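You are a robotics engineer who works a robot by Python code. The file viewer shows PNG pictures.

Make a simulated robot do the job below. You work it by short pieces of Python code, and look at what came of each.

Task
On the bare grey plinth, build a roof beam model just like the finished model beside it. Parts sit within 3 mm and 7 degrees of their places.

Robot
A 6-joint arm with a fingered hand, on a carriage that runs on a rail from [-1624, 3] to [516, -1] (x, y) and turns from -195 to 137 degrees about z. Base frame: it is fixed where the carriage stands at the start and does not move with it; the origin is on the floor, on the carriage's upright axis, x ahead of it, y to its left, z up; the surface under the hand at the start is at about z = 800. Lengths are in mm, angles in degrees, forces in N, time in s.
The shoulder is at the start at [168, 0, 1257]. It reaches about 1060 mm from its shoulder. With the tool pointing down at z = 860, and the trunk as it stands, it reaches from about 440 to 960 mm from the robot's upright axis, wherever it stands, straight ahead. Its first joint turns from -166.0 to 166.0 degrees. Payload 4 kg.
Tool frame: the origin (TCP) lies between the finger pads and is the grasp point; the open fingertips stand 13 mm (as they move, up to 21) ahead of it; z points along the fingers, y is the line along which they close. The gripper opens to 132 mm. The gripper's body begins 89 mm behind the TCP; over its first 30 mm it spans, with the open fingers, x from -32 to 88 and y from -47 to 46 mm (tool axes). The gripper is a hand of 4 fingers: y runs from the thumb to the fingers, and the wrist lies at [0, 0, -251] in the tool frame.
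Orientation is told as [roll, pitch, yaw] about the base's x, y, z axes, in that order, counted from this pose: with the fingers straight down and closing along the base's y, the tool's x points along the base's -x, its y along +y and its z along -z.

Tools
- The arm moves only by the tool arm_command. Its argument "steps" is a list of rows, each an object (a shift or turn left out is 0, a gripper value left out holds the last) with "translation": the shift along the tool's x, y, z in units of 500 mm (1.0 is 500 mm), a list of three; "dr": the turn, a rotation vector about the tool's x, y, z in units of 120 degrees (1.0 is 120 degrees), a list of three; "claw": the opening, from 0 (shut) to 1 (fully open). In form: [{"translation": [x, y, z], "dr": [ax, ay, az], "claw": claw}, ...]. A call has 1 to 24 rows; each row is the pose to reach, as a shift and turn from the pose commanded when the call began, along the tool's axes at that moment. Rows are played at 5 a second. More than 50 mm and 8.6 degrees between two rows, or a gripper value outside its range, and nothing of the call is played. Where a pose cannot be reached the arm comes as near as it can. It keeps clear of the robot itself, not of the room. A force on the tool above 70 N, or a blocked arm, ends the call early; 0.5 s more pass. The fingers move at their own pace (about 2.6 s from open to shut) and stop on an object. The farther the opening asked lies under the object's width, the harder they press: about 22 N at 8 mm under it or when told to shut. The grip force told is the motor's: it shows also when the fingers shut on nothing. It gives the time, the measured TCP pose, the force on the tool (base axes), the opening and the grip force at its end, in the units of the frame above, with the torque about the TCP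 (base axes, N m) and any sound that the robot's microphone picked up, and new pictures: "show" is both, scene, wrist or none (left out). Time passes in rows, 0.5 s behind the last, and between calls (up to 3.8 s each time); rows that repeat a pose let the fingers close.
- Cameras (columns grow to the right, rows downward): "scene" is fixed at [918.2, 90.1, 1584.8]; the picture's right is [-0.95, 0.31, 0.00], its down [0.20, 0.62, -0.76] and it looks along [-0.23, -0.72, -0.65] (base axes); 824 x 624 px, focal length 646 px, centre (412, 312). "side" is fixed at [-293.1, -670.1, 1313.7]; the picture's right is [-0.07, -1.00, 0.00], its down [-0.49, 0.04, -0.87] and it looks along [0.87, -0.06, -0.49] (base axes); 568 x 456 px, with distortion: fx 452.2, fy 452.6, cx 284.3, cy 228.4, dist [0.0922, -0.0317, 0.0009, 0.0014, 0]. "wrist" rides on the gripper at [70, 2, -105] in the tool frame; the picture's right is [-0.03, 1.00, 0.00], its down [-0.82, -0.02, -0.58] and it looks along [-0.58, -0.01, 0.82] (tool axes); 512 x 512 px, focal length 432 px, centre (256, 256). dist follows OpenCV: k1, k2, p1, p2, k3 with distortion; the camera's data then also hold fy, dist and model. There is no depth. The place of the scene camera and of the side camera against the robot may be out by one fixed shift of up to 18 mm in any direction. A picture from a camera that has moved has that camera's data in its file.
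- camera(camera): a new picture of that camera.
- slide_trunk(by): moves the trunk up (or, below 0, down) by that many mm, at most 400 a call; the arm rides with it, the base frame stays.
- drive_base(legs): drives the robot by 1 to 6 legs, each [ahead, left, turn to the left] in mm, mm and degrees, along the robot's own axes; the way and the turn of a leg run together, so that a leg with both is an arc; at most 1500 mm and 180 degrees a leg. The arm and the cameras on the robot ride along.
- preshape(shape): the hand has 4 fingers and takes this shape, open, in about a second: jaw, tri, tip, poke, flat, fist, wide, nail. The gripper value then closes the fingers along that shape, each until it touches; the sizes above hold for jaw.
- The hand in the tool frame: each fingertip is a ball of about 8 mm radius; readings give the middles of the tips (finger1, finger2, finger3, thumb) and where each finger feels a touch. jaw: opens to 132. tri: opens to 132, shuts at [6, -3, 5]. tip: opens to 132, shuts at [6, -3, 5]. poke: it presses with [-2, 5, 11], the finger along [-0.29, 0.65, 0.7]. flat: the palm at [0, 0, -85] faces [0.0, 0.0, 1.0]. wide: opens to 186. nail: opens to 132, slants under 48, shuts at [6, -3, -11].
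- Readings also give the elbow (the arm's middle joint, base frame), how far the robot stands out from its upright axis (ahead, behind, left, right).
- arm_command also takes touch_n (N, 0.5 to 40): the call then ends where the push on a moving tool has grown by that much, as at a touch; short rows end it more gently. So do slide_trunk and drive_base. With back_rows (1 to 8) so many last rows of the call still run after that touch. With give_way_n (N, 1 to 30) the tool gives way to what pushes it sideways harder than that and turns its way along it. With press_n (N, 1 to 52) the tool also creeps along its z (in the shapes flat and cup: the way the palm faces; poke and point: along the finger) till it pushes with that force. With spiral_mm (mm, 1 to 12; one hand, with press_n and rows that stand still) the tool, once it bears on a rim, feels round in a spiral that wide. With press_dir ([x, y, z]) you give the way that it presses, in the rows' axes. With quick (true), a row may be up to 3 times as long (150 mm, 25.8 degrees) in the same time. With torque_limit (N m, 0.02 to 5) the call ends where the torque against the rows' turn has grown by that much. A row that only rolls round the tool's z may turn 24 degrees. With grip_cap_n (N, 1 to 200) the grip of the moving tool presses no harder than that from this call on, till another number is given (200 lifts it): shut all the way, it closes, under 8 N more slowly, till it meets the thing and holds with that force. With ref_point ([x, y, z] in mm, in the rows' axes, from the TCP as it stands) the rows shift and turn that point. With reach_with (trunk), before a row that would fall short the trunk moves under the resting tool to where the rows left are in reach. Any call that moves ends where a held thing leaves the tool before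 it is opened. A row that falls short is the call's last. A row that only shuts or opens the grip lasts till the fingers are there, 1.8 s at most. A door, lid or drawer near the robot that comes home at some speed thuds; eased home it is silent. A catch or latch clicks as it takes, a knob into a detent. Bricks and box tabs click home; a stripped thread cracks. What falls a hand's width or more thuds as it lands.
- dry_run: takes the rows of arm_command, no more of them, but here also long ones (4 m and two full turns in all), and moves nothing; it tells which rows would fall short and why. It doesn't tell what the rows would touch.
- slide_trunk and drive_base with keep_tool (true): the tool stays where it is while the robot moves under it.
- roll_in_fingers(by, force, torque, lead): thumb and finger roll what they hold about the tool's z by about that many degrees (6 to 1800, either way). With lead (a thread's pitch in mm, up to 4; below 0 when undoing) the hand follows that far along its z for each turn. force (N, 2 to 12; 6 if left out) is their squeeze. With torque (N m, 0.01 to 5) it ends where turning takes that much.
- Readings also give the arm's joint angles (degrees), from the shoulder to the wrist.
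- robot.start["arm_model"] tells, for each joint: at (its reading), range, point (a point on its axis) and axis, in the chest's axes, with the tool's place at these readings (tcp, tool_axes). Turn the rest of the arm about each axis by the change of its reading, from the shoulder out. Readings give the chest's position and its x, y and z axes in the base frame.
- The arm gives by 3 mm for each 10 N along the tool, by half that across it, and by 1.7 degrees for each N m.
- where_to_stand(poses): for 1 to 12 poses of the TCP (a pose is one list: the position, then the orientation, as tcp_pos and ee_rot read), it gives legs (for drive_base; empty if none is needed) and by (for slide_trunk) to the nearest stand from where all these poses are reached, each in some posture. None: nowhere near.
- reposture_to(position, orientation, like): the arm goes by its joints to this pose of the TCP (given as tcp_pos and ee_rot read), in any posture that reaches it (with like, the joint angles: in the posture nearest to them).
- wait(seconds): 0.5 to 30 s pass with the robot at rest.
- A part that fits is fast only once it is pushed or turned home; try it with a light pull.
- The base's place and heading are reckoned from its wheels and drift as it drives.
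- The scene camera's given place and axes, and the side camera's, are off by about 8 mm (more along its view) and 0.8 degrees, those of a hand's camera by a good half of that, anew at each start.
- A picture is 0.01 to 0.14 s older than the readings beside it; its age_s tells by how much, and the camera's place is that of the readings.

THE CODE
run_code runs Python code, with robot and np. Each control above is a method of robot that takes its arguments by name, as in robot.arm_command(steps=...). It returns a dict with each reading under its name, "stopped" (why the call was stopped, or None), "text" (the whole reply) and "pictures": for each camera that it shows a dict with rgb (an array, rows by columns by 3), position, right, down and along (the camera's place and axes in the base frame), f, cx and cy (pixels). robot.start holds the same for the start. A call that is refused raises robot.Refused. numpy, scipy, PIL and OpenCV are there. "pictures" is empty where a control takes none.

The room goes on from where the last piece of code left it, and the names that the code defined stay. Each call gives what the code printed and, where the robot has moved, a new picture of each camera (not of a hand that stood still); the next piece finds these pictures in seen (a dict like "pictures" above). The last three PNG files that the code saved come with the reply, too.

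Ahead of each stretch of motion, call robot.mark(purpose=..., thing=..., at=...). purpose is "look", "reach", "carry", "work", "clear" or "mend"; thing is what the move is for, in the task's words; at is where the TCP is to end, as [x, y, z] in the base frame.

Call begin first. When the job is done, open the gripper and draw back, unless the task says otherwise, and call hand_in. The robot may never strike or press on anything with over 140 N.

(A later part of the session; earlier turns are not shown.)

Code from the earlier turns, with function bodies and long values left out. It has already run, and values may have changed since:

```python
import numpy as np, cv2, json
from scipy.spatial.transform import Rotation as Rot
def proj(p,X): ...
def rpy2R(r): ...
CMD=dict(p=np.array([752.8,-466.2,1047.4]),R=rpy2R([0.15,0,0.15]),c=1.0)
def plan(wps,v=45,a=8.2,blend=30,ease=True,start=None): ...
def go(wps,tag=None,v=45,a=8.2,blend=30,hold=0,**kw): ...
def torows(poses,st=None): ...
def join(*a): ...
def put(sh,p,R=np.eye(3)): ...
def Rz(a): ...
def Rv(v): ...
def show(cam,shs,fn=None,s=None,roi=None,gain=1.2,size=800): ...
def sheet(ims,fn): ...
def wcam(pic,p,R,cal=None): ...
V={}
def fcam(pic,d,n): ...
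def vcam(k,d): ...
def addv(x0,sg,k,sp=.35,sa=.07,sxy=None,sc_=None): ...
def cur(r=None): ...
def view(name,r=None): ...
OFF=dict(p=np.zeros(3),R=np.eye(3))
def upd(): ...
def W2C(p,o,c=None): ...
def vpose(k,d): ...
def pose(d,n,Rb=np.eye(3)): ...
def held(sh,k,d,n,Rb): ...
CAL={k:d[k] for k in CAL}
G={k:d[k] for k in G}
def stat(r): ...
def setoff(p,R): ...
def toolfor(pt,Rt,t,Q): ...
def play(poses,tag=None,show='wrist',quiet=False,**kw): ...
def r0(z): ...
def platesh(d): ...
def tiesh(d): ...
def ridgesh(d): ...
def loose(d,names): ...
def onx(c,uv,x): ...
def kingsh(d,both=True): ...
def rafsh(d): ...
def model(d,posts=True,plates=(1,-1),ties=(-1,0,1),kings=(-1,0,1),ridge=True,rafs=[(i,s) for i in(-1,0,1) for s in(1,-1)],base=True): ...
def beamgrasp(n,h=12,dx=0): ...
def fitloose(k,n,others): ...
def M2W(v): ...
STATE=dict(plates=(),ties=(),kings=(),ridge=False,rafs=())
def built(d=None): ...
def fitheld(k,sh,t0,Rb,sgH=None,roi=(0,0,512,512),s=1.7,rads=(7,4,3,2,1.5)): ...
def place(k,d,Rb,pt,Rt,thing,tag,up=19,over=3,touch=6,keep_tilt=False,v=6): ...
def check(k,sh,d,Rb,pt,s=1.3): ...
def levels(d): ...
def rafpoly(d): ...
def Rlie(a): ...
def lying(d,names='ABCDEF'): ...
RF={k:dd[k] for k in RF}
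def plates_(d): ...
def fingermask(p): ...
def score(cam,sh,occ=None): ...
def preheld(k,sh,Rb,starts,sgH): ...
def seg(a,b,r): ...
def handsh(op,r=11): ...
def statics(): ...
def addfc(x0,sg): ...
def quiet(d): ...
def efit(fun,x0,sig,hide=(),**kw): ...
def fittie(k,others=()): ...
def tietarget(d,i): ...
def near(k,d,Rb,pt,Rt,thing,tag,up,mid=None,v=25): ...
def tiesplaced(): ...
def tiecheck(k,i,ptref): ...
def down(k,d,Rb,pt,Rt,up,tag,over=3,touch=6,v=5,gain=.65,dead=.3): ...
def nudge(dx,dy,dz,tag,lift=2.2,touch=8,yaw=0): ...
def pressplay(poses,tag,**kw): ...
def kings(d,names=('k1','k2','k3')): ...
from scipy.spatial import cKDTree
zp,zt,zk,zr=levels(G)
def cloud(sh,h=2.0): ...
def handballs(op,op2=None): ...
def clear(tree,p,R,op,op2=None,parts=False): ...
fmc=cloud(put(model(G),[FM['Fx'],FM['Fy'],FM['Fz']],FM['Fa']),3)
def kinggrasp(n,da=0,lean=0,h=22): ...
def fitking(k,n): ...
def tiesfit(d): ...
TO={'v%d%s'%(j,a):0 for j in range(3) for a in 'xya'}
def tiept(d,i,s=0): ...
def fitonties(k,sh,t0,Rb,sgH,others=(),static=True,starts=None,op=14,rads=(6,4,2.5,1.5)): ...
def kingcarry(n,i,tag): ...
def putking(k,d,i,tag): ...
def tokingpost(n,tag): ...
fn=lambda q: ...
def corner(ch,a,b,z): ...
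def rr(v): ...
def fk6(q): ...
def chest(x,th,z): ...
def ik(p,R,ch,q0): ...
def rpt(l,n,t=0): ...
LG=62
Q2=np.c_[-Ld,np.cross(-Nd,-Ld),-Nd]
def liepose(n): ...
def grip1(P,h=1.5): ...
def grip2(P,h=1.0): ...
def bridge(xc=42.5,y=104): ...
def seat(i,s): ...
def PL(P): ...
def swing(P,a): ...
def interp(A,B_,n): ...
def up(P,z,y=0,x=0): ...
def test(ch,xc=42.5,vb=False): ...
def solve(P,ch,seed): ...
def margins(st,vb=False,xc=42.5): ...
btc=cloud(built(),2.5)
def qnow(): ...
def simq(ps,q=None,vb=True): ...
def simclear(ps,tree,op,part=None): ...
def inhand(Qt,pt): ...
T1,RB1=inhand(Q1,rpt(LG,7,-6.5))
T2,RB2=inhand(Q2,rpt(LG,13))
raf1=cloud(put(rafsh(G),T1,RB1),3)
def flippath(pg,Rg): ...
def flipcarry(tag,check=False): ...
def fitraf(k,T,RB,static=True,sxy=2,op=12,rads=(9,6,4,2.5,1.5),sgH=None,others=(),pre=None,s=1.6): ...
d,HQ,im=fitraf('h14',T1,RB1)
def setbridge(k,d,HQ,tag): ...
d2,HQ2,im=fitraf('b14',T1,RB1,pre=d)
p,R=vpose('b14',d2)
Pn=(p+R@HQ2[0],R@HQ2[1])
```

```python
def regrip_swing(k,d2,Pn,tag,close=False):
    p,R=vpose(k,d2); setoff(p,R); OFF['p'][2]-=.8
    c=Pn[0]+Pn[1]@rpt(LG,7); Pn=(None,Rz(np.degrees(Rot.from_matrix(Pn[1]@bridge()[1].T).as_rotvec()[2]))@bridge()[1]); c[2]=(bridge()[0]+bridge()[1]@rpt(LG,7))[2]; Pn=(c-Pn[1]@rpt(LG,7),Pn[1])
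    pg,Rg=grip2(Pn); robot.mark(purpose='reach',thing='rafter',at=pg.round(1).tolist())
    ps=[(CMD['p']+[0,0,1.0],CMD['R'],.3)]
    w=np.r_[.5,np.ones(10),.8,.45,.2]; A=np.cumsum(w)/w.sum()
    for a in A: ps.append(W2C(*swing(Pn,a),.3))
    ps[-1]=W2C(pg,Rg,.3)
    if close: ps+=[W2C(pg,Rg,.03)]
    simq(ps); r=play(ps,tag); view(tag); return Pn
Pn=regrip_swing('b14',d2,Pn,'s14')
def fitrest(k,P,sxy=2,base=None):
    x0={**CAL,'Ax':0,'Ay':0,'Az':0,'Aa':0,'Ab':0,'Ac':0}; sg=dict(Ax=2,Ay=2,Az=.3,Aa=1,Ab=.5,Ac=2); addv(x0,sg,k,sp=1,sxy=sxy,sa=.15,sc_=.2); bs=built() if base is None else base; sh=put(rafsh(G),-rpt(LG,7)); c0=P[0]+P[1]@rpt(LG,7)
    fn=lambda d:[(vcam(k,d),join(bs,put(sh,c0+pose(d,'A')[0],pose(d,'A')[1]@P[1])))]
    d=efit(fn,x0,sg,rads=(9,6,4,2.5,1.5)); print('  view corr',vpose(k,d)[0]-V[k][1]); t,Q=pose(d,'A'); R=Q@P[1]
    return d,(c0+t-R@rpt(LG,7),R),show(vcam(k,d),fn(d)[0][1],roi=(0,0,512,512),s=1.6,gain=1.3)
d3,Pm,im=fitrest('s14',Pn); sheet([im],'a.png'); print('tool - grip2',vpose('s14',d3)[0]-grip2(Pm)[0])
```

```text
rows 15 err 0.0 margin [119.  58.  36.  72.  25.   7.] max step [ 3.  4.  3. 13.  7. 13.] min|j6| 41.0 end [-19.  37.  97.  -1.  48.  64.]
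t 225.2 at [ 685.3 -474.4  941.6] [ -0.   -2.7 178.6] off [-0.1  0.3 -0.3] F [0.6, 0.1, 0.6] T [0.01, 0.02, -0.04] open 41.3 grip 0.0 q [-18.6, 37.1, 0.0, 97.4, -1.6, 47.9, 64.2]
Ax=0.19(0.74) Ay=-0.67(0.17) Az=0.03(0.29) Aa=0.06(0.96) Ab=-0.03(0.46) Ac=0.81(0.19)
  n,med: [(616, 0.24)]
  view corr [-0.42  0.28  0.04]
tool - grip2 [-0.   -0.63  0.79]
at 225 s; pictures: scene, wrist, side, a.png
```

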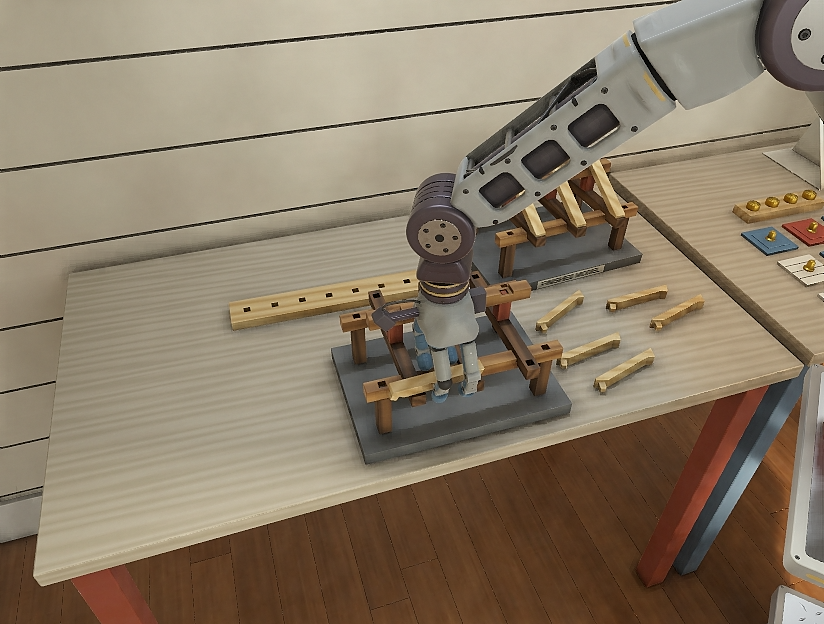

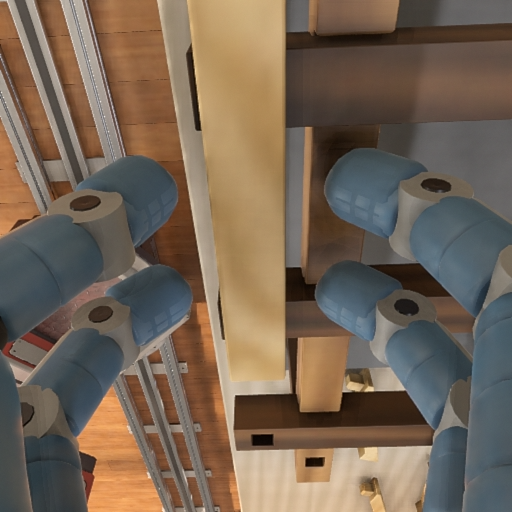

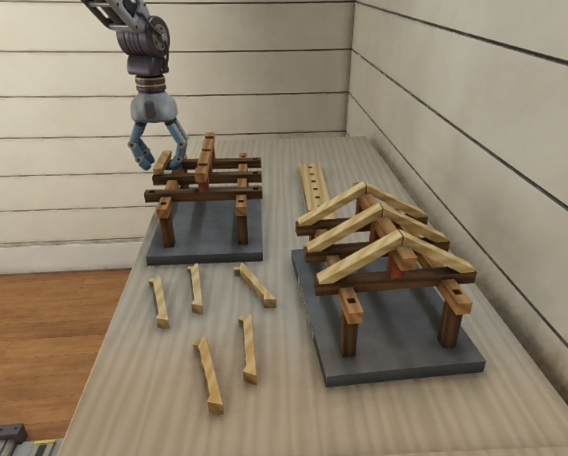

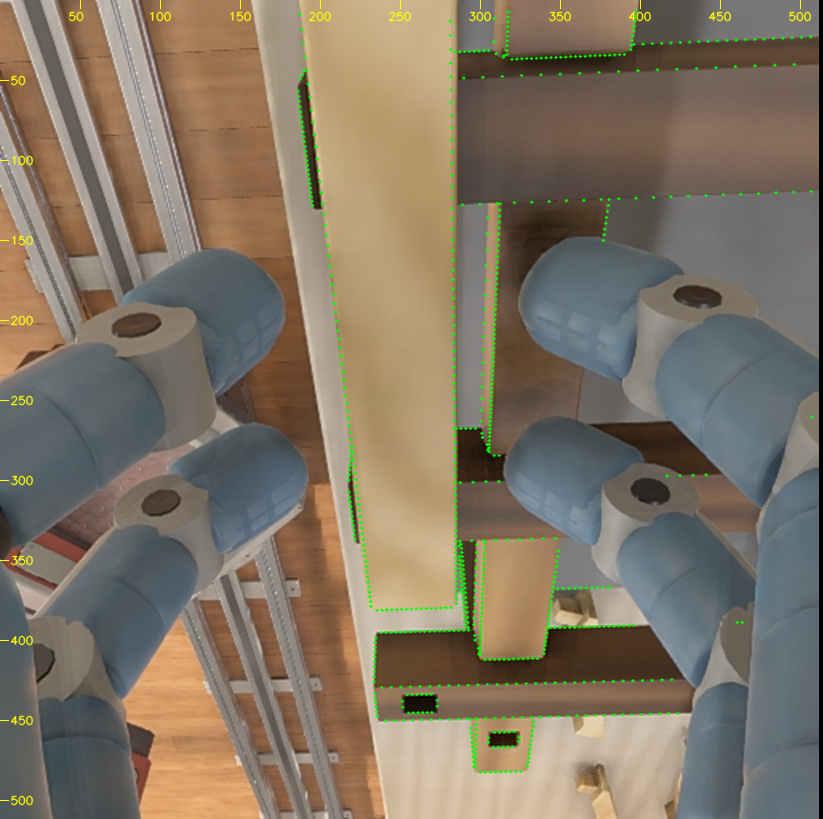

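```python
c=vcam('s14',d3); c0=Pm[0]+Pm[1]@rpt(LG,7)
fn=lambda q:[(c,put(put(rafsh({**G,'rw':q['rw']}),-rpt(LG,7)),c0+[q['x'],q['y'],0],Rz(q['a'])@Pm[1]))]
q=efit(fn,dict(rw=19.7,x=0,y=-.3,a=0),dict(rw=1,x=1,y=1,a=1),rads=(5,3,2)); G['rw']=q['rw']
setoff(*vpose('s14',d3)); pg,Rg=grip2(Pm); pg=pg+[0,-.3,0]
robot.mark(purpose='reach',thing='rafter',at=pg.round(1).tolist())
r=play([W2C(pg,vpose('s14',d3)[1],.03)],'c14'); view('c14')
d4,Pm2,im=fitrest('c14',Pm); sheet([im],'a.png')
def handpose(k,d,P):
    p,R=vpose(k,d); c=R.T@(P[0]+P[1]@rpt(LG,7)-p); e=np.degrees(Rot.from_matrix(R.T@P[1]@RB2.T).as_rotvec()); return dict(zip(['Hx','Hy','Hz','Ha','Hb','Hc'],np.r_[c,e]))
HP=handpose('c14',d4,Pm2); print(HP)
```

```text
rw=19.66(0.15) x=0.04(0.36) y=0.06(0.08) a=-0.44(0.13)
  n,med: [(156, 0.19)]
t 227.2 at [ 685.7 -475.   940.2] [ -0.   -2.7 178.5] off [ 0.3 -0.6 -0.9] F [0.0, 0.5, -0.5] T [0.03, 0.0, -0.02] open 18.5 grip 22.0 q [-18.6, 37.2, 0.0, 97.4, -1.7, 47.8, 64.3]
    {'touch': [[17.8, 8.4, 4.5], [-18.3, 8.6, 3.5], [-17.7, -11.1, 4.8], [18.9, -12.6, 4.0]]}
Ax=-1.96(0.81) Ay=0.72(0.17) Az=0.13(0.28) Aa=0.02(0.98) Ab=0.05(0.45) Ac=0.42(0.16)
  n,med: [(499, 0.26)]
  view corr [-0.98  1.    0.2 ]
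{'Hx': np.float64(-1.879686082436418), 'Hy': np.float64(-1.128657587503346), 'Hz': np.float64(5.568324518803788), 'Ha': np.float64(0.04176993052515874), 'Hb': np.float64(-0.4175434045228467), 'Hc': np.float64(-1.54099758458302)}
at 227 s; pictures: scene, wrist, side, a.png
```

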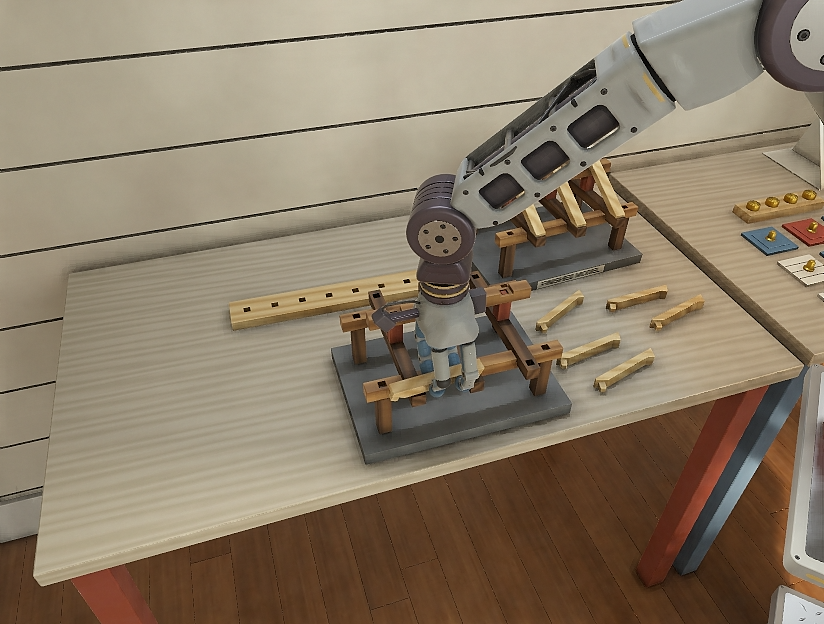

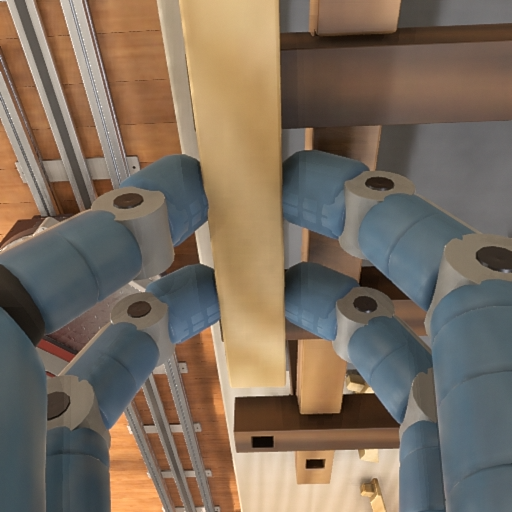

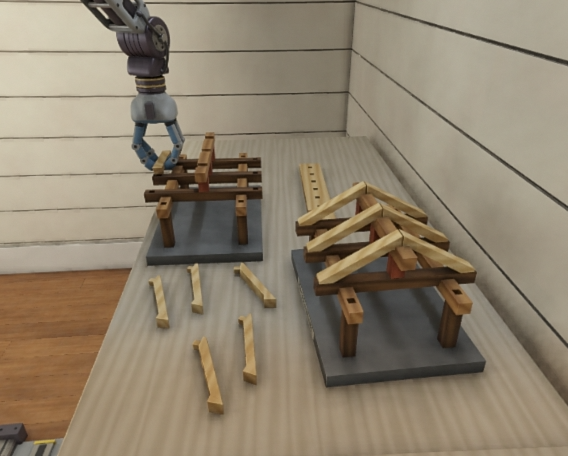

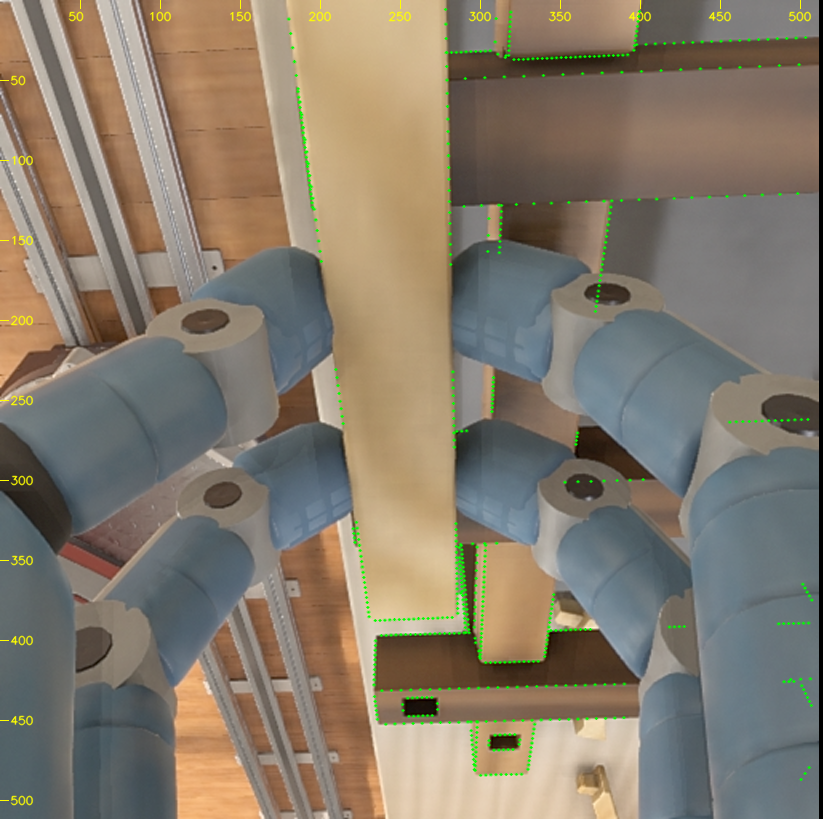

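```python
T2,RB2=inhand(Q2,rpt(LG,13)); raf2=cloud(put(rafsh(G),T2,RB2),3)
def seatpath(i,s,p0,R0_,dx):
    ps_,Rs_=grip2(seat(i,s)); rv=Rot.from_matrix(R0_.T@Rs_).as_rotvec(); mid=lambda a:R0_@Rot.from_rotvec(rv*a).as_matrix()
    hv=ps_+[dx,0,27]
    if s<0: return [(p0+[0,-10,60],mid(.1)),([(p0[0]+2*hv[0])/3,-550,1042],mid(.5)),(hv+[0,-2,38],mid(.9)),(hv,Rs_)],hv
    return [(p0+[0,0,45],mid(.12)),((p0+2*hv)/3+[0,8,38],mid(.7)),(hv+[0,2,10],mid(.97)),(hv,Rs_)],hv
def seatcarry(i,s,tag,dx=-22,lift=12):
    p,R=cur(); p=CMD['p']+OFF['p']; R=OFF['R']@CMD['R']; w,hv=seatpath(i,s,p,R,dx)
    ps=plan([(CMD['p']+[0,0,lift],CMD['R'])],v=12,ease=False); ps+=plan([W2C(a,b) for a,b in w],start=dict(p=ps[-1][0],R=ps[-1][1],c=CMD['c']),blend=50,a=7.5)
    simq(ps); tr=cKDTree(cloud(built(),3)); simclear(ps[1:],tr,19,raf2)
    t=robot.dry_run(steps=torows(ps))['text']; assert 'every row is in reach' in t,t
    assert min(tr.query(raf2@R_.T+p_)[0].min() for p_,R_,c_ in ps[1:])>8
    robot.mark(purpose='carry',thing='rafter',at=grip2(seat(i,s))[0].round(1).tolist())
    r=play(ps,tag); view(tag); print('off hover',cur()[0]-hv)
setoff(*vpose('c14',d4))
seatcarry(1,-1,'k14')
pre=dict(HP,Hx=-.3,Hz=4.8,Hb=-1.2)
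d,HQ,im=fitraf('k14',T2,RB2,pre=pre,op=19,sgH=dict(Hx=.8,Hz=1,Hb=1.2)); sheet([im],'a.png')
```

```text
rows 15 err 0.0 margin [145.  58.  42. 143.  16.  41.] max step [2. 3. 5. 2. 7. 6.] min|j6| 48.0 end [  0.  60.  47.  21.  95. 131.]
clear [ 21.3  35.5  88.3 146.4 110.5]  part 13.6
t 230.7 at [ 702.9 -626.6  992.8] [  0.2 -30.6  89.2] off [ 0.3 -0.7 -2.3] F [1.0, 0.3, 0.2] T [-0.01, 0.05, 0.02] open 18.7 grip 22.0 q [0.1, 61.0, 0.0, 46.6, 20.6, 95.4, 131.5]
    {'touch': [[17.8, 8.8, 4.4], [-18.8, 9.0, 4.0], [-18.4, -10.6, 4.2], [19.0, -10.3, 4.3]]}
off hover [ 0.93 -1.17 -1.56]
Hx=-0.84(0.60) Hy=-1.18(0.17) Hz=4.43(0.41) Ha=-0.02(1.45) Hb=-1.66(0.53) Hc=-1.47(0.15) 
  n,med: [(488, 0.3), (693, 0.16), (391, 0.23)]
  view corr [-0.84  0.17  0.63] [-0.12, -0.03, -0.09]
at 231 s; pictures: scene, wrist, side, a.png
```

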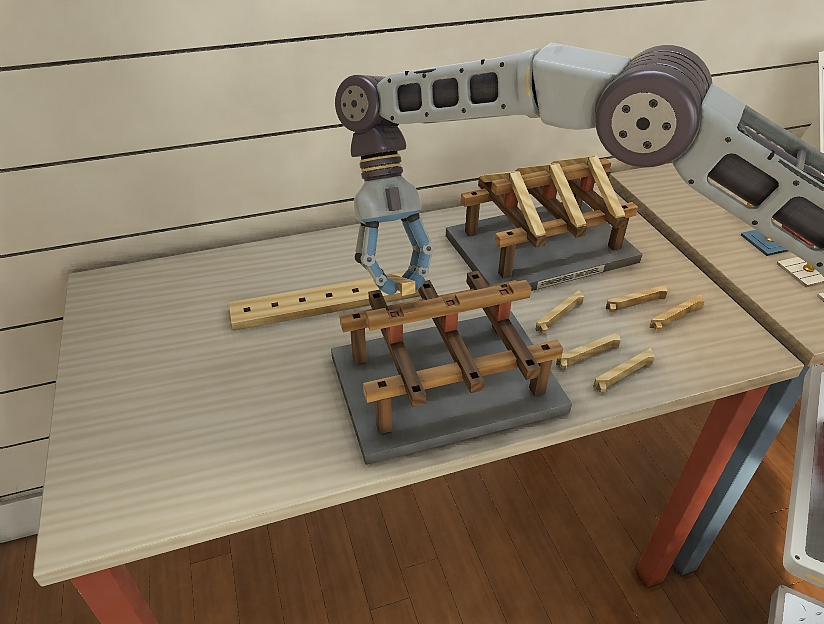

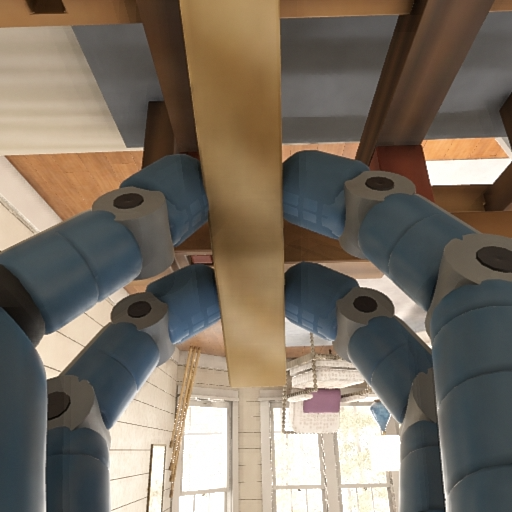

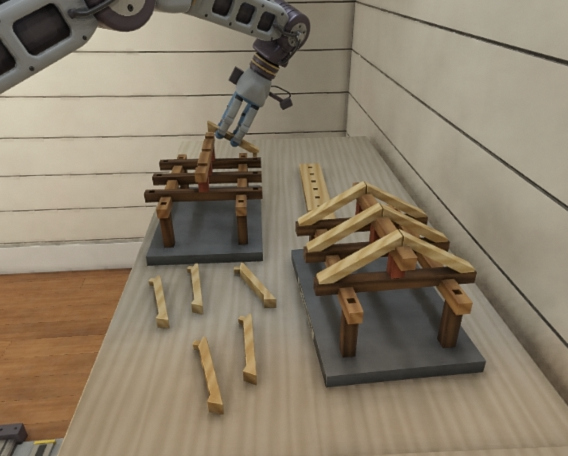

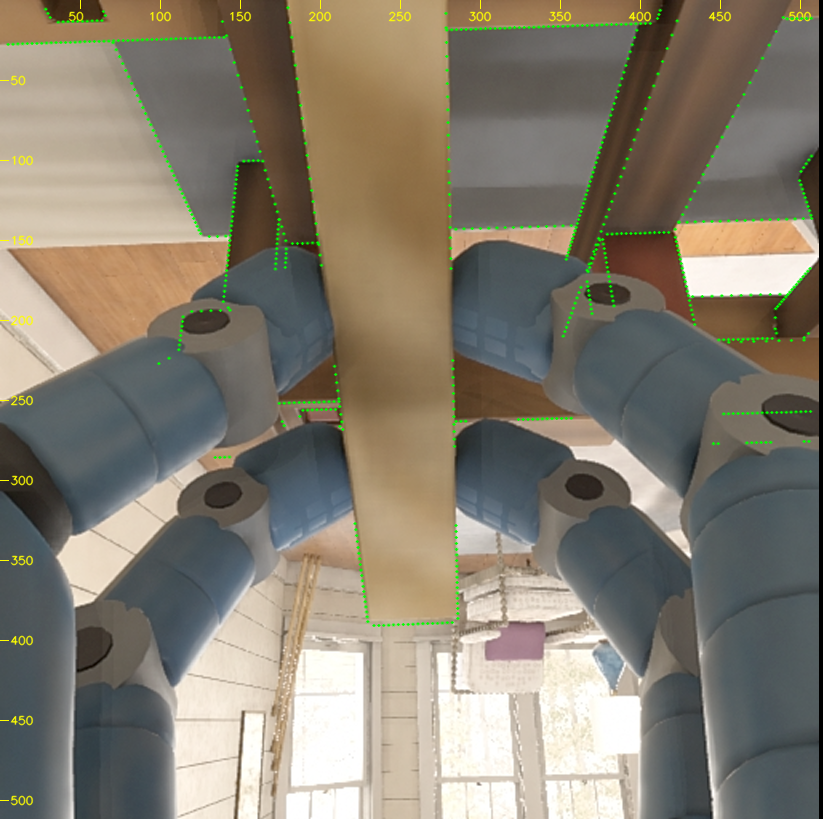

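```python
RO=dict(wx=0,wy=0,wa=0)
def frame(d,rafs=()):
    A=[put(model(G,**{**STATE,'ties':(),'ridge':False,'rafs':()}),[G['Px'],G['Py'],G['Pz']],G['Pa']),tiesfit(d),put(ridgesh(G),M2W([d['wx'],d['wy'],zr]),G['Pa']+d['wa'])]
    return join(*A,*[put(rafsh(G),*v) for v in PLACED.values()])
PLACED={}
a,b=statics(); x0={**CAL,**TO,**RO}; sg={k_:(.3 if k_[-1]=='a' else .8) for k_ in {**TO,**RO}}; addfc(x0,sg)
for k in('k14','h14','b14'): addv(x0,sg,k,sp=1,sxy=2,sa=.15,sc_=.2)
x0.update({k_:v for k_,v in d.items() if k_.startswith('_k14')}); x0.update({'_h14y':2.3,'_b14y':2.2})
ocs={'k14':put(put(rafsh(G),*HQ),*V['k14'][1:])[1],'h14':put(put(rafsh(G),*HQ2),*V['h14'][1:])[1],'b14':put(put(rafsh(G),*HQ2),*V['b14'][1:])[1]}
och=np.vstack([put(handsh(19),*V['k14'][1:])[1],ocs['k14']])
def fn(q):
    s_=frame(q); return [(vcam(k,q),s_,ocs[k]) for k in ocs]+[(fcam(a,q,'S'),s_,och),(fcam(b,q,'D'),s_,och)]
q=efit(fn,x0,sg,rads=(3,2,1.5),step=5); TO={k:q[k] for k in TO}; RO={k:q[k] for k in RO}
sh=put(put(rafsh(G),*HQ),*vpose('k14',d))
sheet([show(vcam('k14',d),sh,roi=(200,340,310,410),s=5),show(fcam(b,d,'D'),[sh,frame(q)],roi=(190,105,275,175),s=8)],'a.png')
```

```text
v0x=0.13(0.24) v0y=-0.13(0.22) v0a=-0.05(0.16) v1x=0.13(0.14) v1y=-0.15(0.26) v1a=0.00(0.10) v2x=-0.00(0.12) v2y=-0.26(0.23) v2a=-0.10(0.08) wx=-0.23(0.17) wy=-0.87(0.22) wa=0.00(0.13) 
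  n,med: [(382, 0.22), (429, 0.27), (493, 0.33), (683, 0.15), (373, 0.23)]
at 231 s; pictures: a.png
```

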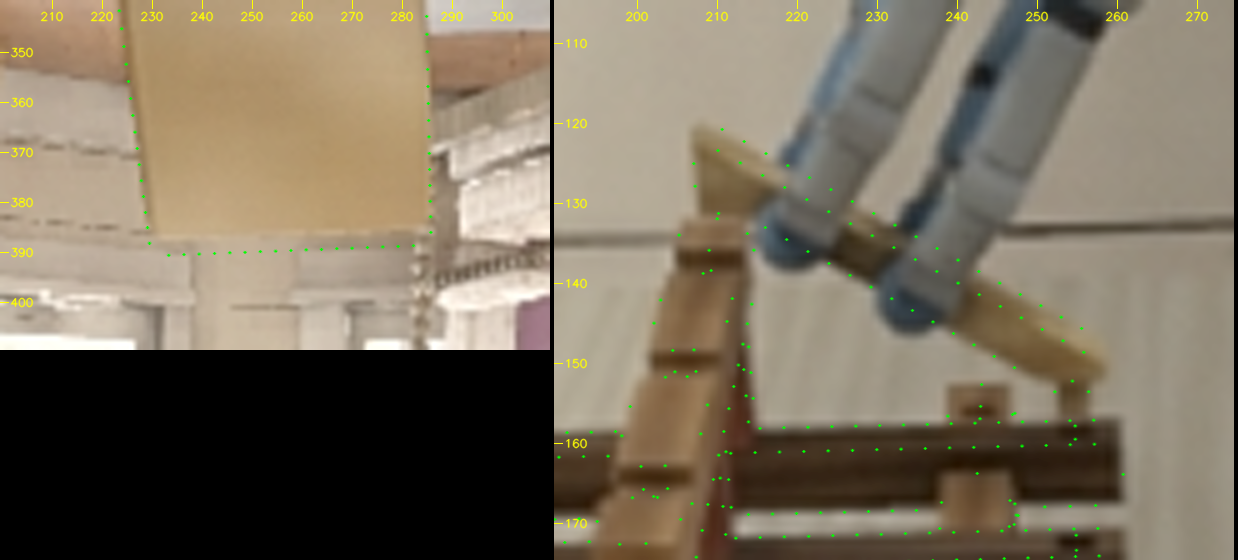

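```python
def built(d=None): return frame({**TO,**RO})
def fitraf(k,T,RB,static=True,sxy=2,op=12,rads=(6,4,2.5,1.5),sgH=None,pre=None,s=1.6,also=(),step=3.5):
    x0={**CAL,'Ha':0,'Hb':0,'Hc':0}; sh=put(rafsh(G),-rpt(LG,7)); c0=T+RB@rpt(LG,7); x0.update(Hx=c0[0],Hy=c0[1],Hz=c0[2])
    if pre: x0.update({k_:pre[k_] for k_ in x0 if k_[0]=='H'})
    sg=dict(Hx=1.5,Hy=1.5,Hz=1,Ha=2,Hb=1.5,Hc=1.5); sg.update(sgH or {}); addv(x0,sg,k,sp=1,sxy=sxy,sa=.15,sc_=.2); bs=built()
    if static: addfc(x0,sg); a,b=STAT[k]=STAT.get(k) or statics(); oc=put(handsh(op,10),*V[k][1:])[1]
    def fn(d):
        s_=join(bs,held(sh,k,d,'H',RB)); o=[(vcam(k,d),s_)]+([(fcam(a,d,'S'),s_,oc),(fcam(b,d,'D'),s_,oc)] if static else [])
        return o+[(vcam(j,d),held(sh,j,d,'H',RB)) for j in also]
    d=efit(fn,x0,sg,rads=rads,step=step); print('  view corr',vpose(k,d)[0]-V[k][1],[round(float(d['_'+k+a]),2) for a in 'abc']); o=fn(d)
    t,Q=pose(d,'H',RB); ims=[show(o[0][0],o[0][1],roi=(0,0,512,512),s=s,gain=1.3)]
    if static:
        u=proj(o[2][0],V[k][1])[0].astype(int); ims.append(show(o[2][0],o[2][1],roi=(u[0]-42,u[1]-30,u[0]+42,u[1]+45),s=8))
    return d,(t-Q@rpt(LG,7),Q),ims
STAT={'k14':(a,b)}
d,HQ,im=fitraf('k14',T2,RB2,pre=dict(HP,Hx=-.6,Hz=4.9,Hb=-.9),op=19,sgH=dict(Hx=.8,Hz=1,Hb=1.2),also=['c14'],rads=(3,2,1.5)); sheet(im,'a.png')
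```

```text
Ha=0.12(1.26) Hb=-1.09(0.38) Hc=-1.46(0.10) Hx=-0.46(0.47) Hy=-1.21(0.14) Hz=4.81(0.29) 
  n,med: [(586, 0.26), (958, 0.15), (561, 0.23), (113, 0.27)]
  view corr [-0.84  0.18  0.62] [-0.12, -0.05, -0.08]
at 231 s; pictures: a.png
```

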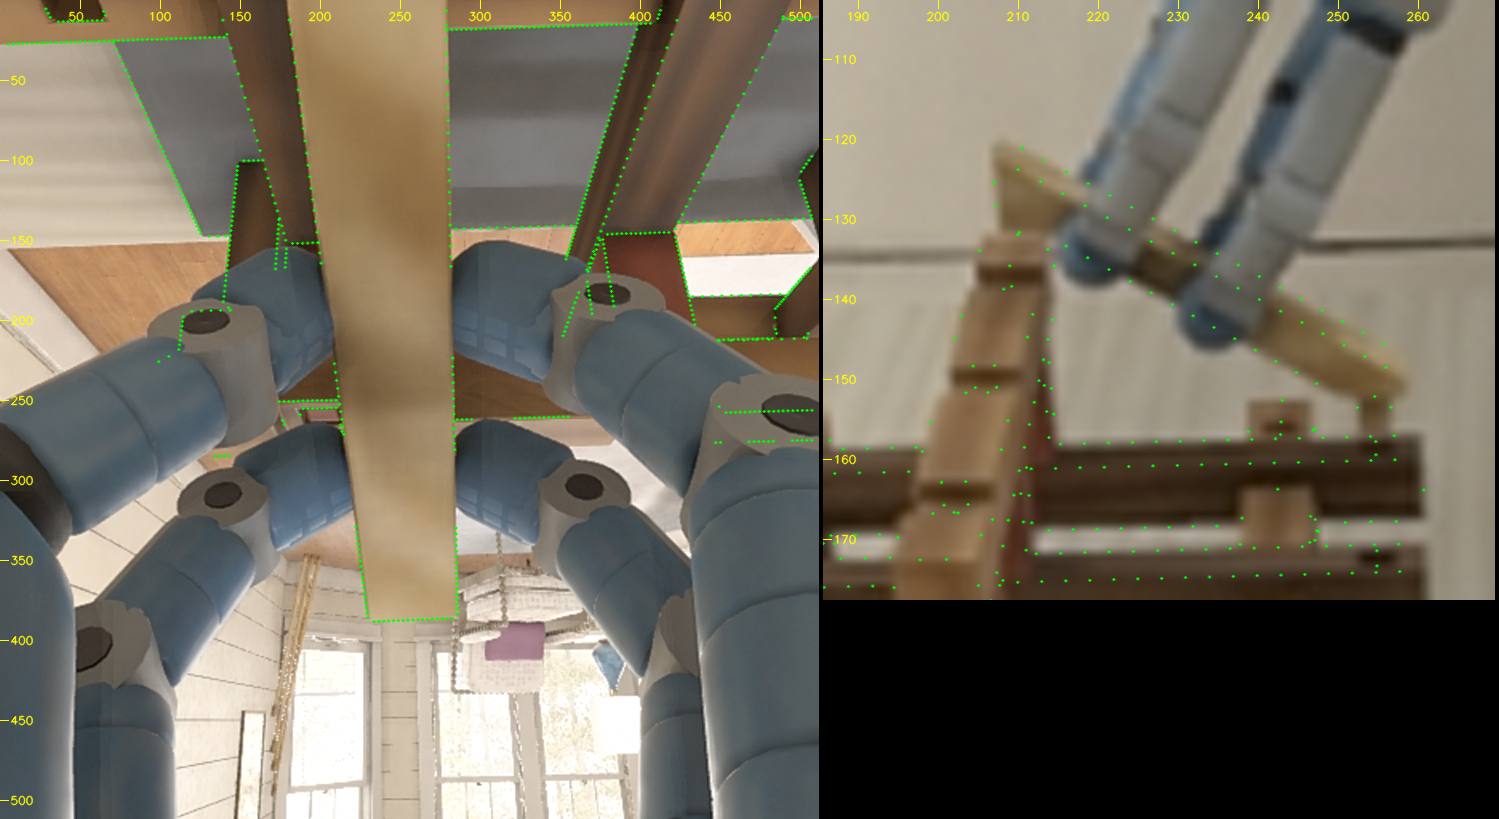

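```python
def seatpose(i,s,out=.2):
    f=tiept(TO,i,s*(104+out)); h=M2W([RO['wx'],RO['wy'],0])+Rz(G['Pa']+RO['wa'])@[i*85,0,0]; v=(h-f)[:2]
    return f,Rz(np.degrees(np.arctan2(v[1],v[0])))
def raferr(k,d,HQ,i,s):
    p,R=vpose(k,d); f,Rs_=seatpose(i,s); P=(p+R@HQ[0],R@HQ[1]); M=Rz(G['Pa']).T
    ef=M@(P[0]-f); hd=np.array([G['rl']-5,0,G['sh']]); eh=M@(P[0]+P[1]@hd-f-Rs_@hd)
    print('foot err',ef,'head err',eh,'rot',np.degrees(Rot.from_matrix(P[1]@Rs_.T).as_rotvec())); return ef,eh,P
def rafnear(k,d,HQ,i,s,tag,up=16.5):
    setoff(*vpose(k,d)); Q=Rv([-d['Ha'],0,0])@HQ[1]; t=HQ[0]+HQ[1]@rpt(LG,7)-Q@rpt(LG,7); pT,RT=toolfor(*seatpose(i,s),t,Q)
    robot.mark(purpose='carry',thing='rafter',at=pT.round(1).tolist())
    r=go([W2C(pT+[0,0,up+5],RT),W2C(pT+[0,0,up],RT)],tag,v=20,blend=8); view(tag)
rafnear('k14',d,HQ,1,-1,'n14')
dn,HQn,im=fitraf('n14',T2,RB2,pre=d,op=19,sgH=dict(Hx=.4,Hy=.3,Hz=.3,Hb=.4,Ha=.5,Hc=.2),rads=(4,2.5,1.5),s=1.2); sheet(im,'a.png')
ef,eh,P=raferr('n14',dn,HQn,1,-1)
```

```text
t 231.7 at [ 723.3 -625.5  983.1] [  0.6 -29.2  87.7] off [ 0.3 -0.5 -1.2] F [0.0, 0.3, -0.8] T [0.0, -0.01, 0.01] open 18.7 grip 21.5 q [-1.3, 63.4, 0.0, 42.7, 20.4, 95.1, 134.5]
    {'touch': [[18.6, 8.7, 4.0], [-19.5, 9.0, 4.2], [-17.8, -10.7, 3.8], [18.9, -10.3, 4.5]]}
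Ha=0.11(0.48) Hb=-0.98(0.28) Hc=-1.44(0.12) Hx=-0.29(0.31) Hy=-1.20(0.10) Hz=4.89(0.21) 
  n,med: [(531, 0.25), (946, 0.16), (560, 0.22)]
  view corr [-0.72  0.13  0.51] [-0.03, 0.02, -0.2]
foot err [ 0.04  0.04 17.38] head err [ 0.2   0.11 17.23] rot [-0.09 -0.23 -0.21]
at 232 s; pictures: scene, wrist, side, a.png
```

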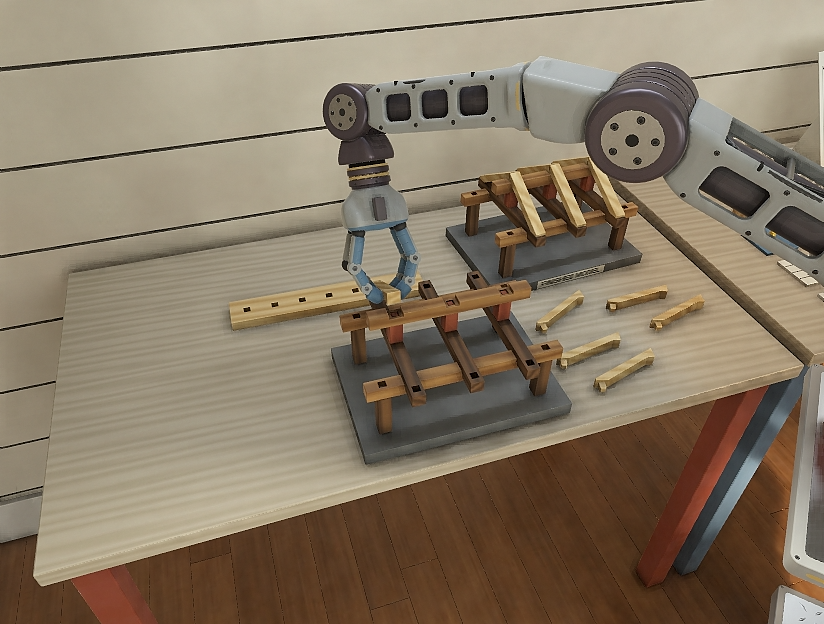

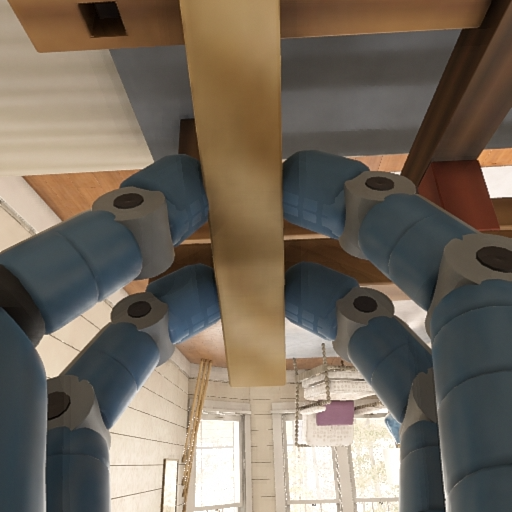

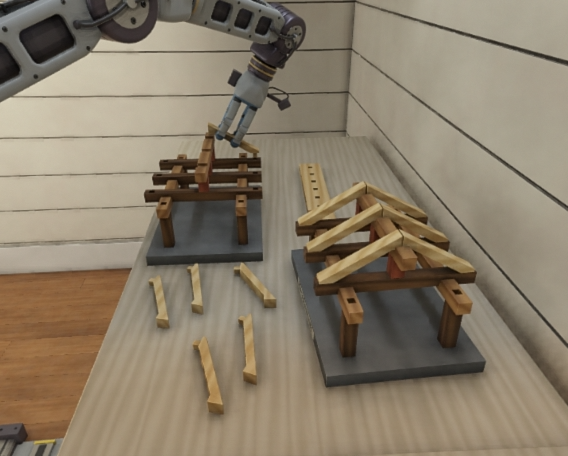

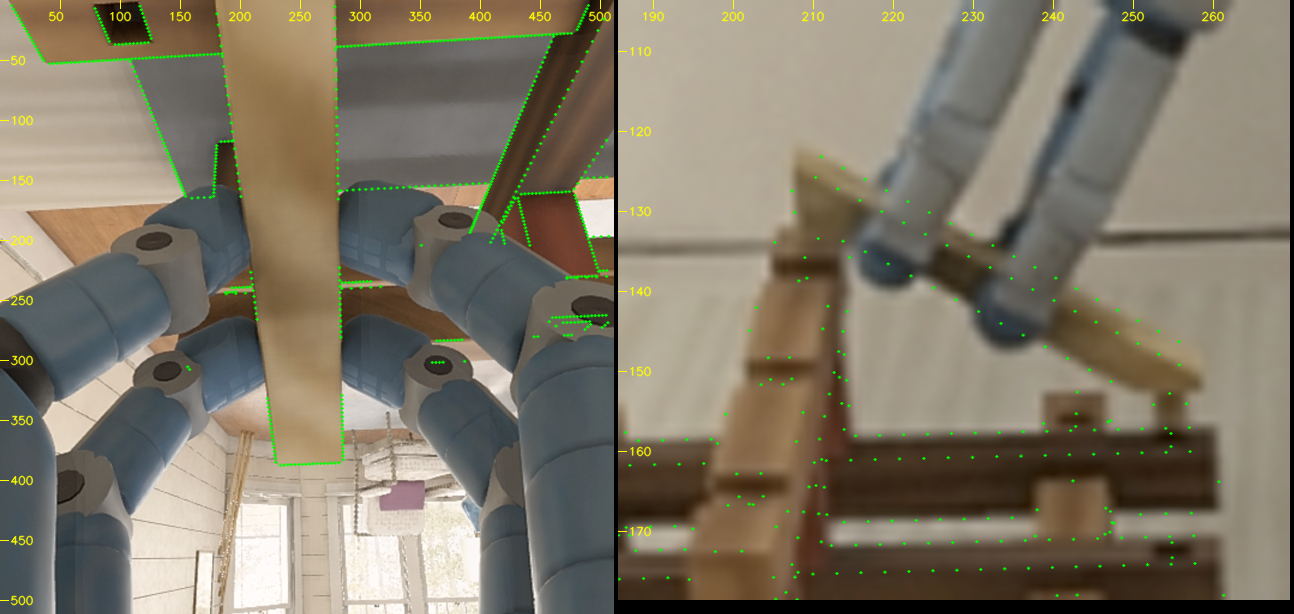

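```python
def rafdown(k,d,HQ,ef,eh,tag,touch=4):
    setoff(*vpose(k,d)); c=-(.3*ef[:2]+.7*eh[:2]); c=np.where(np.abs(c)>.3,np.sign(c)*np.maximum(np.abs(c)*.65,np.abs(c)-.5),0); print('correct',c)
    p0=CMD['p']+np.r_[c,-.8]; dz=(ef[2]+eh[2])/2+1.5
    ps=[(p0,CMD['R'],CMD['c'])]; ps+=plan([(p0-[0,0,dz],CMD['R'])],v=4.5,ease=False,start=dict(p=p0,R=CMD['R'],c=CMD['c']))
    r=play(ps,tag,touch_n=touch); view(tag)
def rafcheck(k,d,i,s):
    dn,HQn,im=fitraf(k,T2,RB2,pre=d,op=19,sgH=dict(Hx=.5,Hy=.5,Hz=.5,Hb=1,Ha=.7,Hc=.6),rads=(5,3,2,1.5),s=1.2); return (dn,HQn,im)+raferr(k,dn,HQn,i,s)
rafdown('n14',dn,HQn,ef,eh,'i14')
di,HQi,im,ef,eh,P=rafcheck('i14',dn,1,-1); sheet(im,'a.png')
```

```text
correct [0. 0.]
STOPPED: touch in row 6 of 6
t 233.6 at [ 723.4 -625.5  966. ] [  0.6 -29.1  87.8] off [ 0.3 -0.5 -0.7] F [-0.5, -0.8, 0.4] T [-0.01, 0.0, 0.05] open 18.8 grip 23.0 q [-1.3, 64.2, 0.0, 43.6, 20.3, 93.4, 133.9]
    {'touch': [[18.1, 9.4, 2.9], [-19.2, 9.2, 4.5], [-18.1, -10.5, 4.1], [19.3, -10.6, 4.9]], 'stopped in row 6': "the force on the tool changed by as much as was asked; the commanded pose now lies on the row's line, as far along as the tool got"}
Ha=0.12(0.67) Hb=-1.20(0.37) Hc=-1.40(0.14) Hx=-0.24(0.39) Hy=-1.15(0.12) Hz=4.79(0.28) 
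  n,med: [(609, 0.27), (929, 0.17), (545, 0.23)]
  view corr [-0.52  0.07  0.12] [-0.06, 0.02, -0.17]
foot err [ 0.24 -0.04 -0.21] head err [ 0.41 -0.07 -0.14] rot [ 0.04 -0.27 -0.23]
at 234 s; pictures: scene, wrist, side, a.png
```

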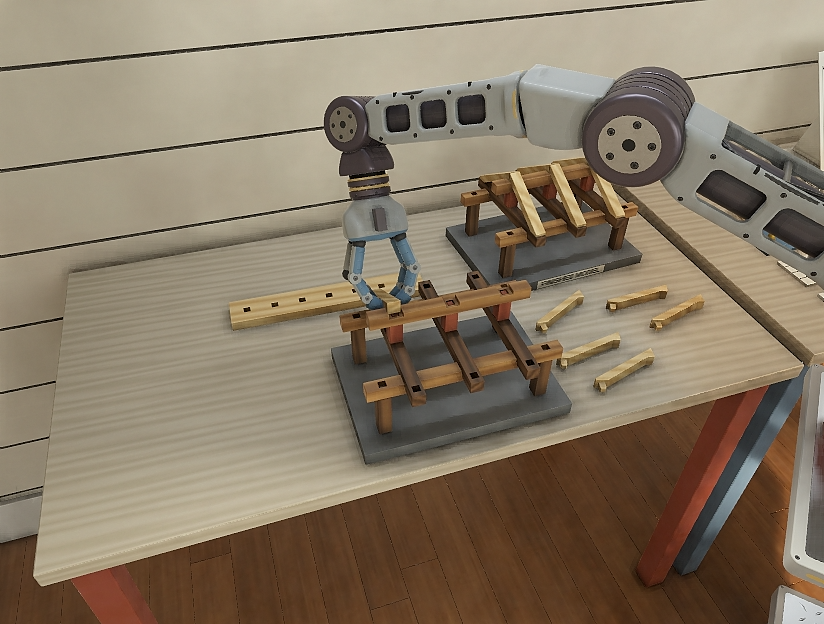

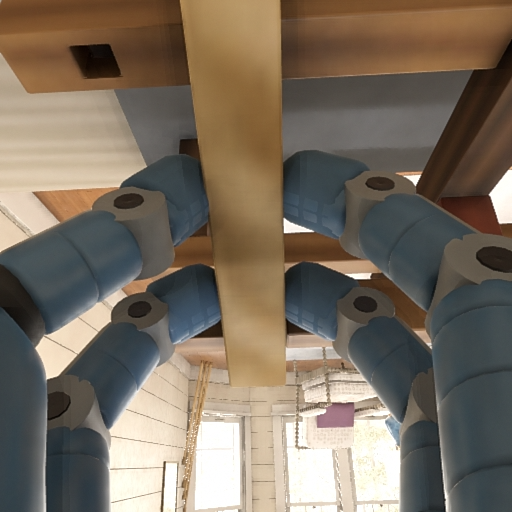

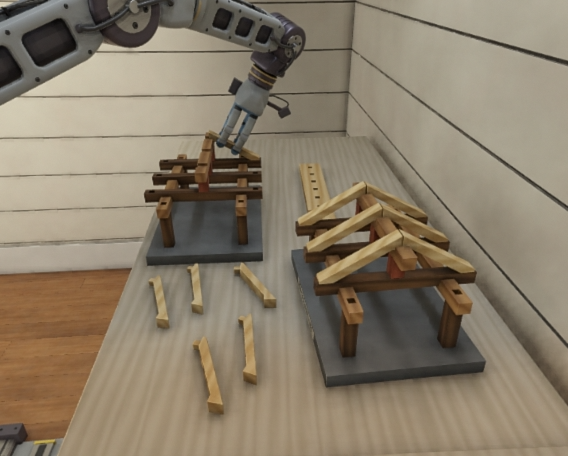

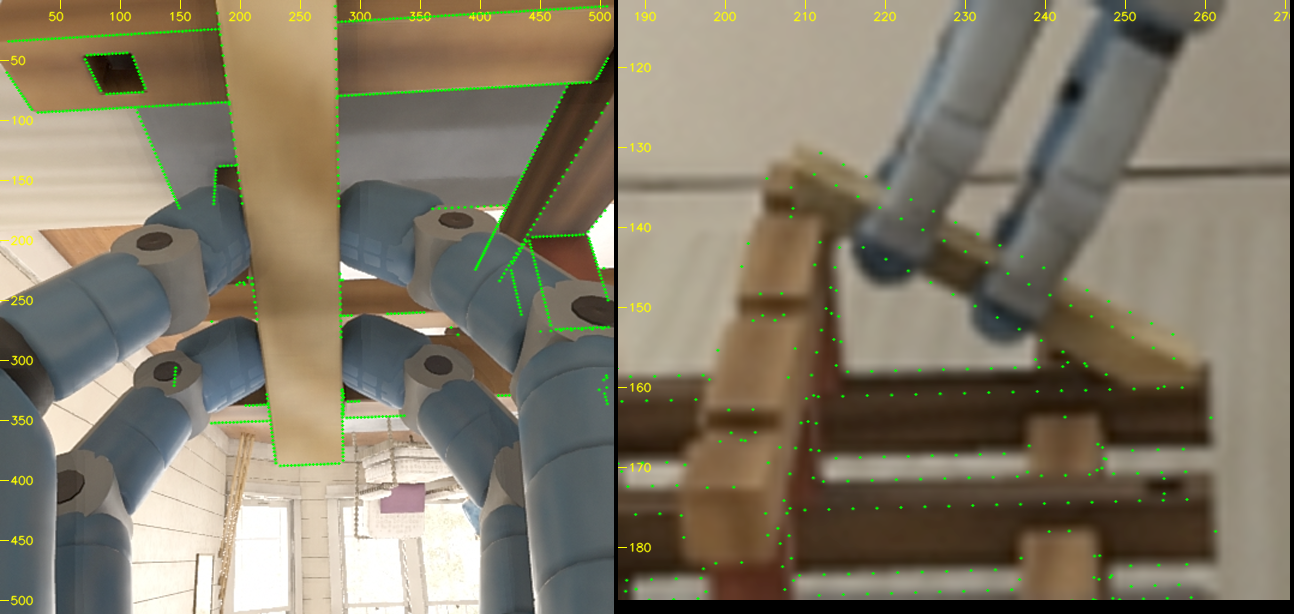

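```python
PLACED[(1,-1)]=seatpose(1,-1); LEFT='ABCEF'
def tonext(n,k,d,tag):
    p,R=vpose(k,d); setoff(p,R); pg,Rg=grip1(liepose(n)); rv=Rot.from_matrix(R.T@Rg).as_rotvec(); mid=lambda a:R@Rot.from_rotvec(rv*a).as_matrix()
    robot.mark(purpose='clear',thing='rafter',at=(p+[0,0,40]).round(1).tolist())
    play([(CMD['p'],CMD['R'],.24)],None,show='none',quiet=True)
    far=p[1]<-577; xm=max(440,pg[0]+70)
    w=[W2C(p+[-8,0,62],mid(.08),.24),W2C([xm,(p[1]+pg[1])/2 if far else pg[1]*.5-260,1025 if far else 1010],mid(.85),.22),W2C(pg+[6,0,110],Rg,.2),W2C(pg+[0,0,50],Rg,.2)]
    ps=plan([(CMD['p']+[0,0,14],CMD['R'])],v=14,ease=False); ps+=plan(w,start=dict(p=ps[-1][0],R=ps[-1][1],c=.24),blend=50,a=7.8)
    simq(ps); tr=cKDTree(np.vstack([cloud(built(),3),fmc])); simclear(ps[1:],tr,30)
    assert min(min(clear(tr,p_,R_,30)) for p_,R_,c_ in ps[2:])>6
    t=robot.dry_run(steps=torows(ps))['text']; assert 'every row is in reach' in t,t
    robot.mark(purpose='reach',thing='rafter',at=pg.round(1).tolist())
    r=play(ps,tag); view(tag); return fitlying(tag,n)
def fitlying(k,n):
    c=wcam(*V[k]); fn=lambda d:[(c,lying(d,n),lying(d,[m for m in LEFT if m!=n])[1] if len(LEFT)>1 else None)]
    d=efit(fn,{**G,**RF},{n+'_x':2,n+'_y':2,n+'_a':1.5,'TZ':.4},rads=(8,5,3,2,1.5)); print('  was',[round(RF[n+a],1) for a in('_x','_y','_a')])
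    for a in('_x','_y','_a'): RF[n+a]=d[n+a]
    return show(c,fn(d)[0][1],size=420)
sheet([tonext('C','i14',di,'a15')],'a.png')
```

```text
rows 20 err 0.0 margin [142.  54.  35. 144.  16.  38.] max step [ 3.  3.  6.  2.  7. 10.] min|j6| 30.0 end [ 22.  38. 112.  -0.  30.  -5.]
clear [16.1 14.2 39.5 93.1 60.4] 
t 239.5 at [ 371.1 -678.6  865.6] [  -0.2    0.  -153.2] off [ 1.3 -0.9 -1.8] F [-0.6, 0.5, -0.3] T [-0.01, 0.0, -0.02] open 26.6 grip 0.0 q [21.7, 38.1, 0.0, 111.8, 0.0, 30.3, -5.4]
TZ=800.47(0.39) C_x=432.99(0.39) C_y=-644.96(0.25) C_a=-183.75(0.14)
  n,med: [(156, 0.17)]
  was [np.float64(431.7), np.float64(-644.9), np.float64(-183.8)]
at 239 s; pictures: scene, wrist, side, a.png
```

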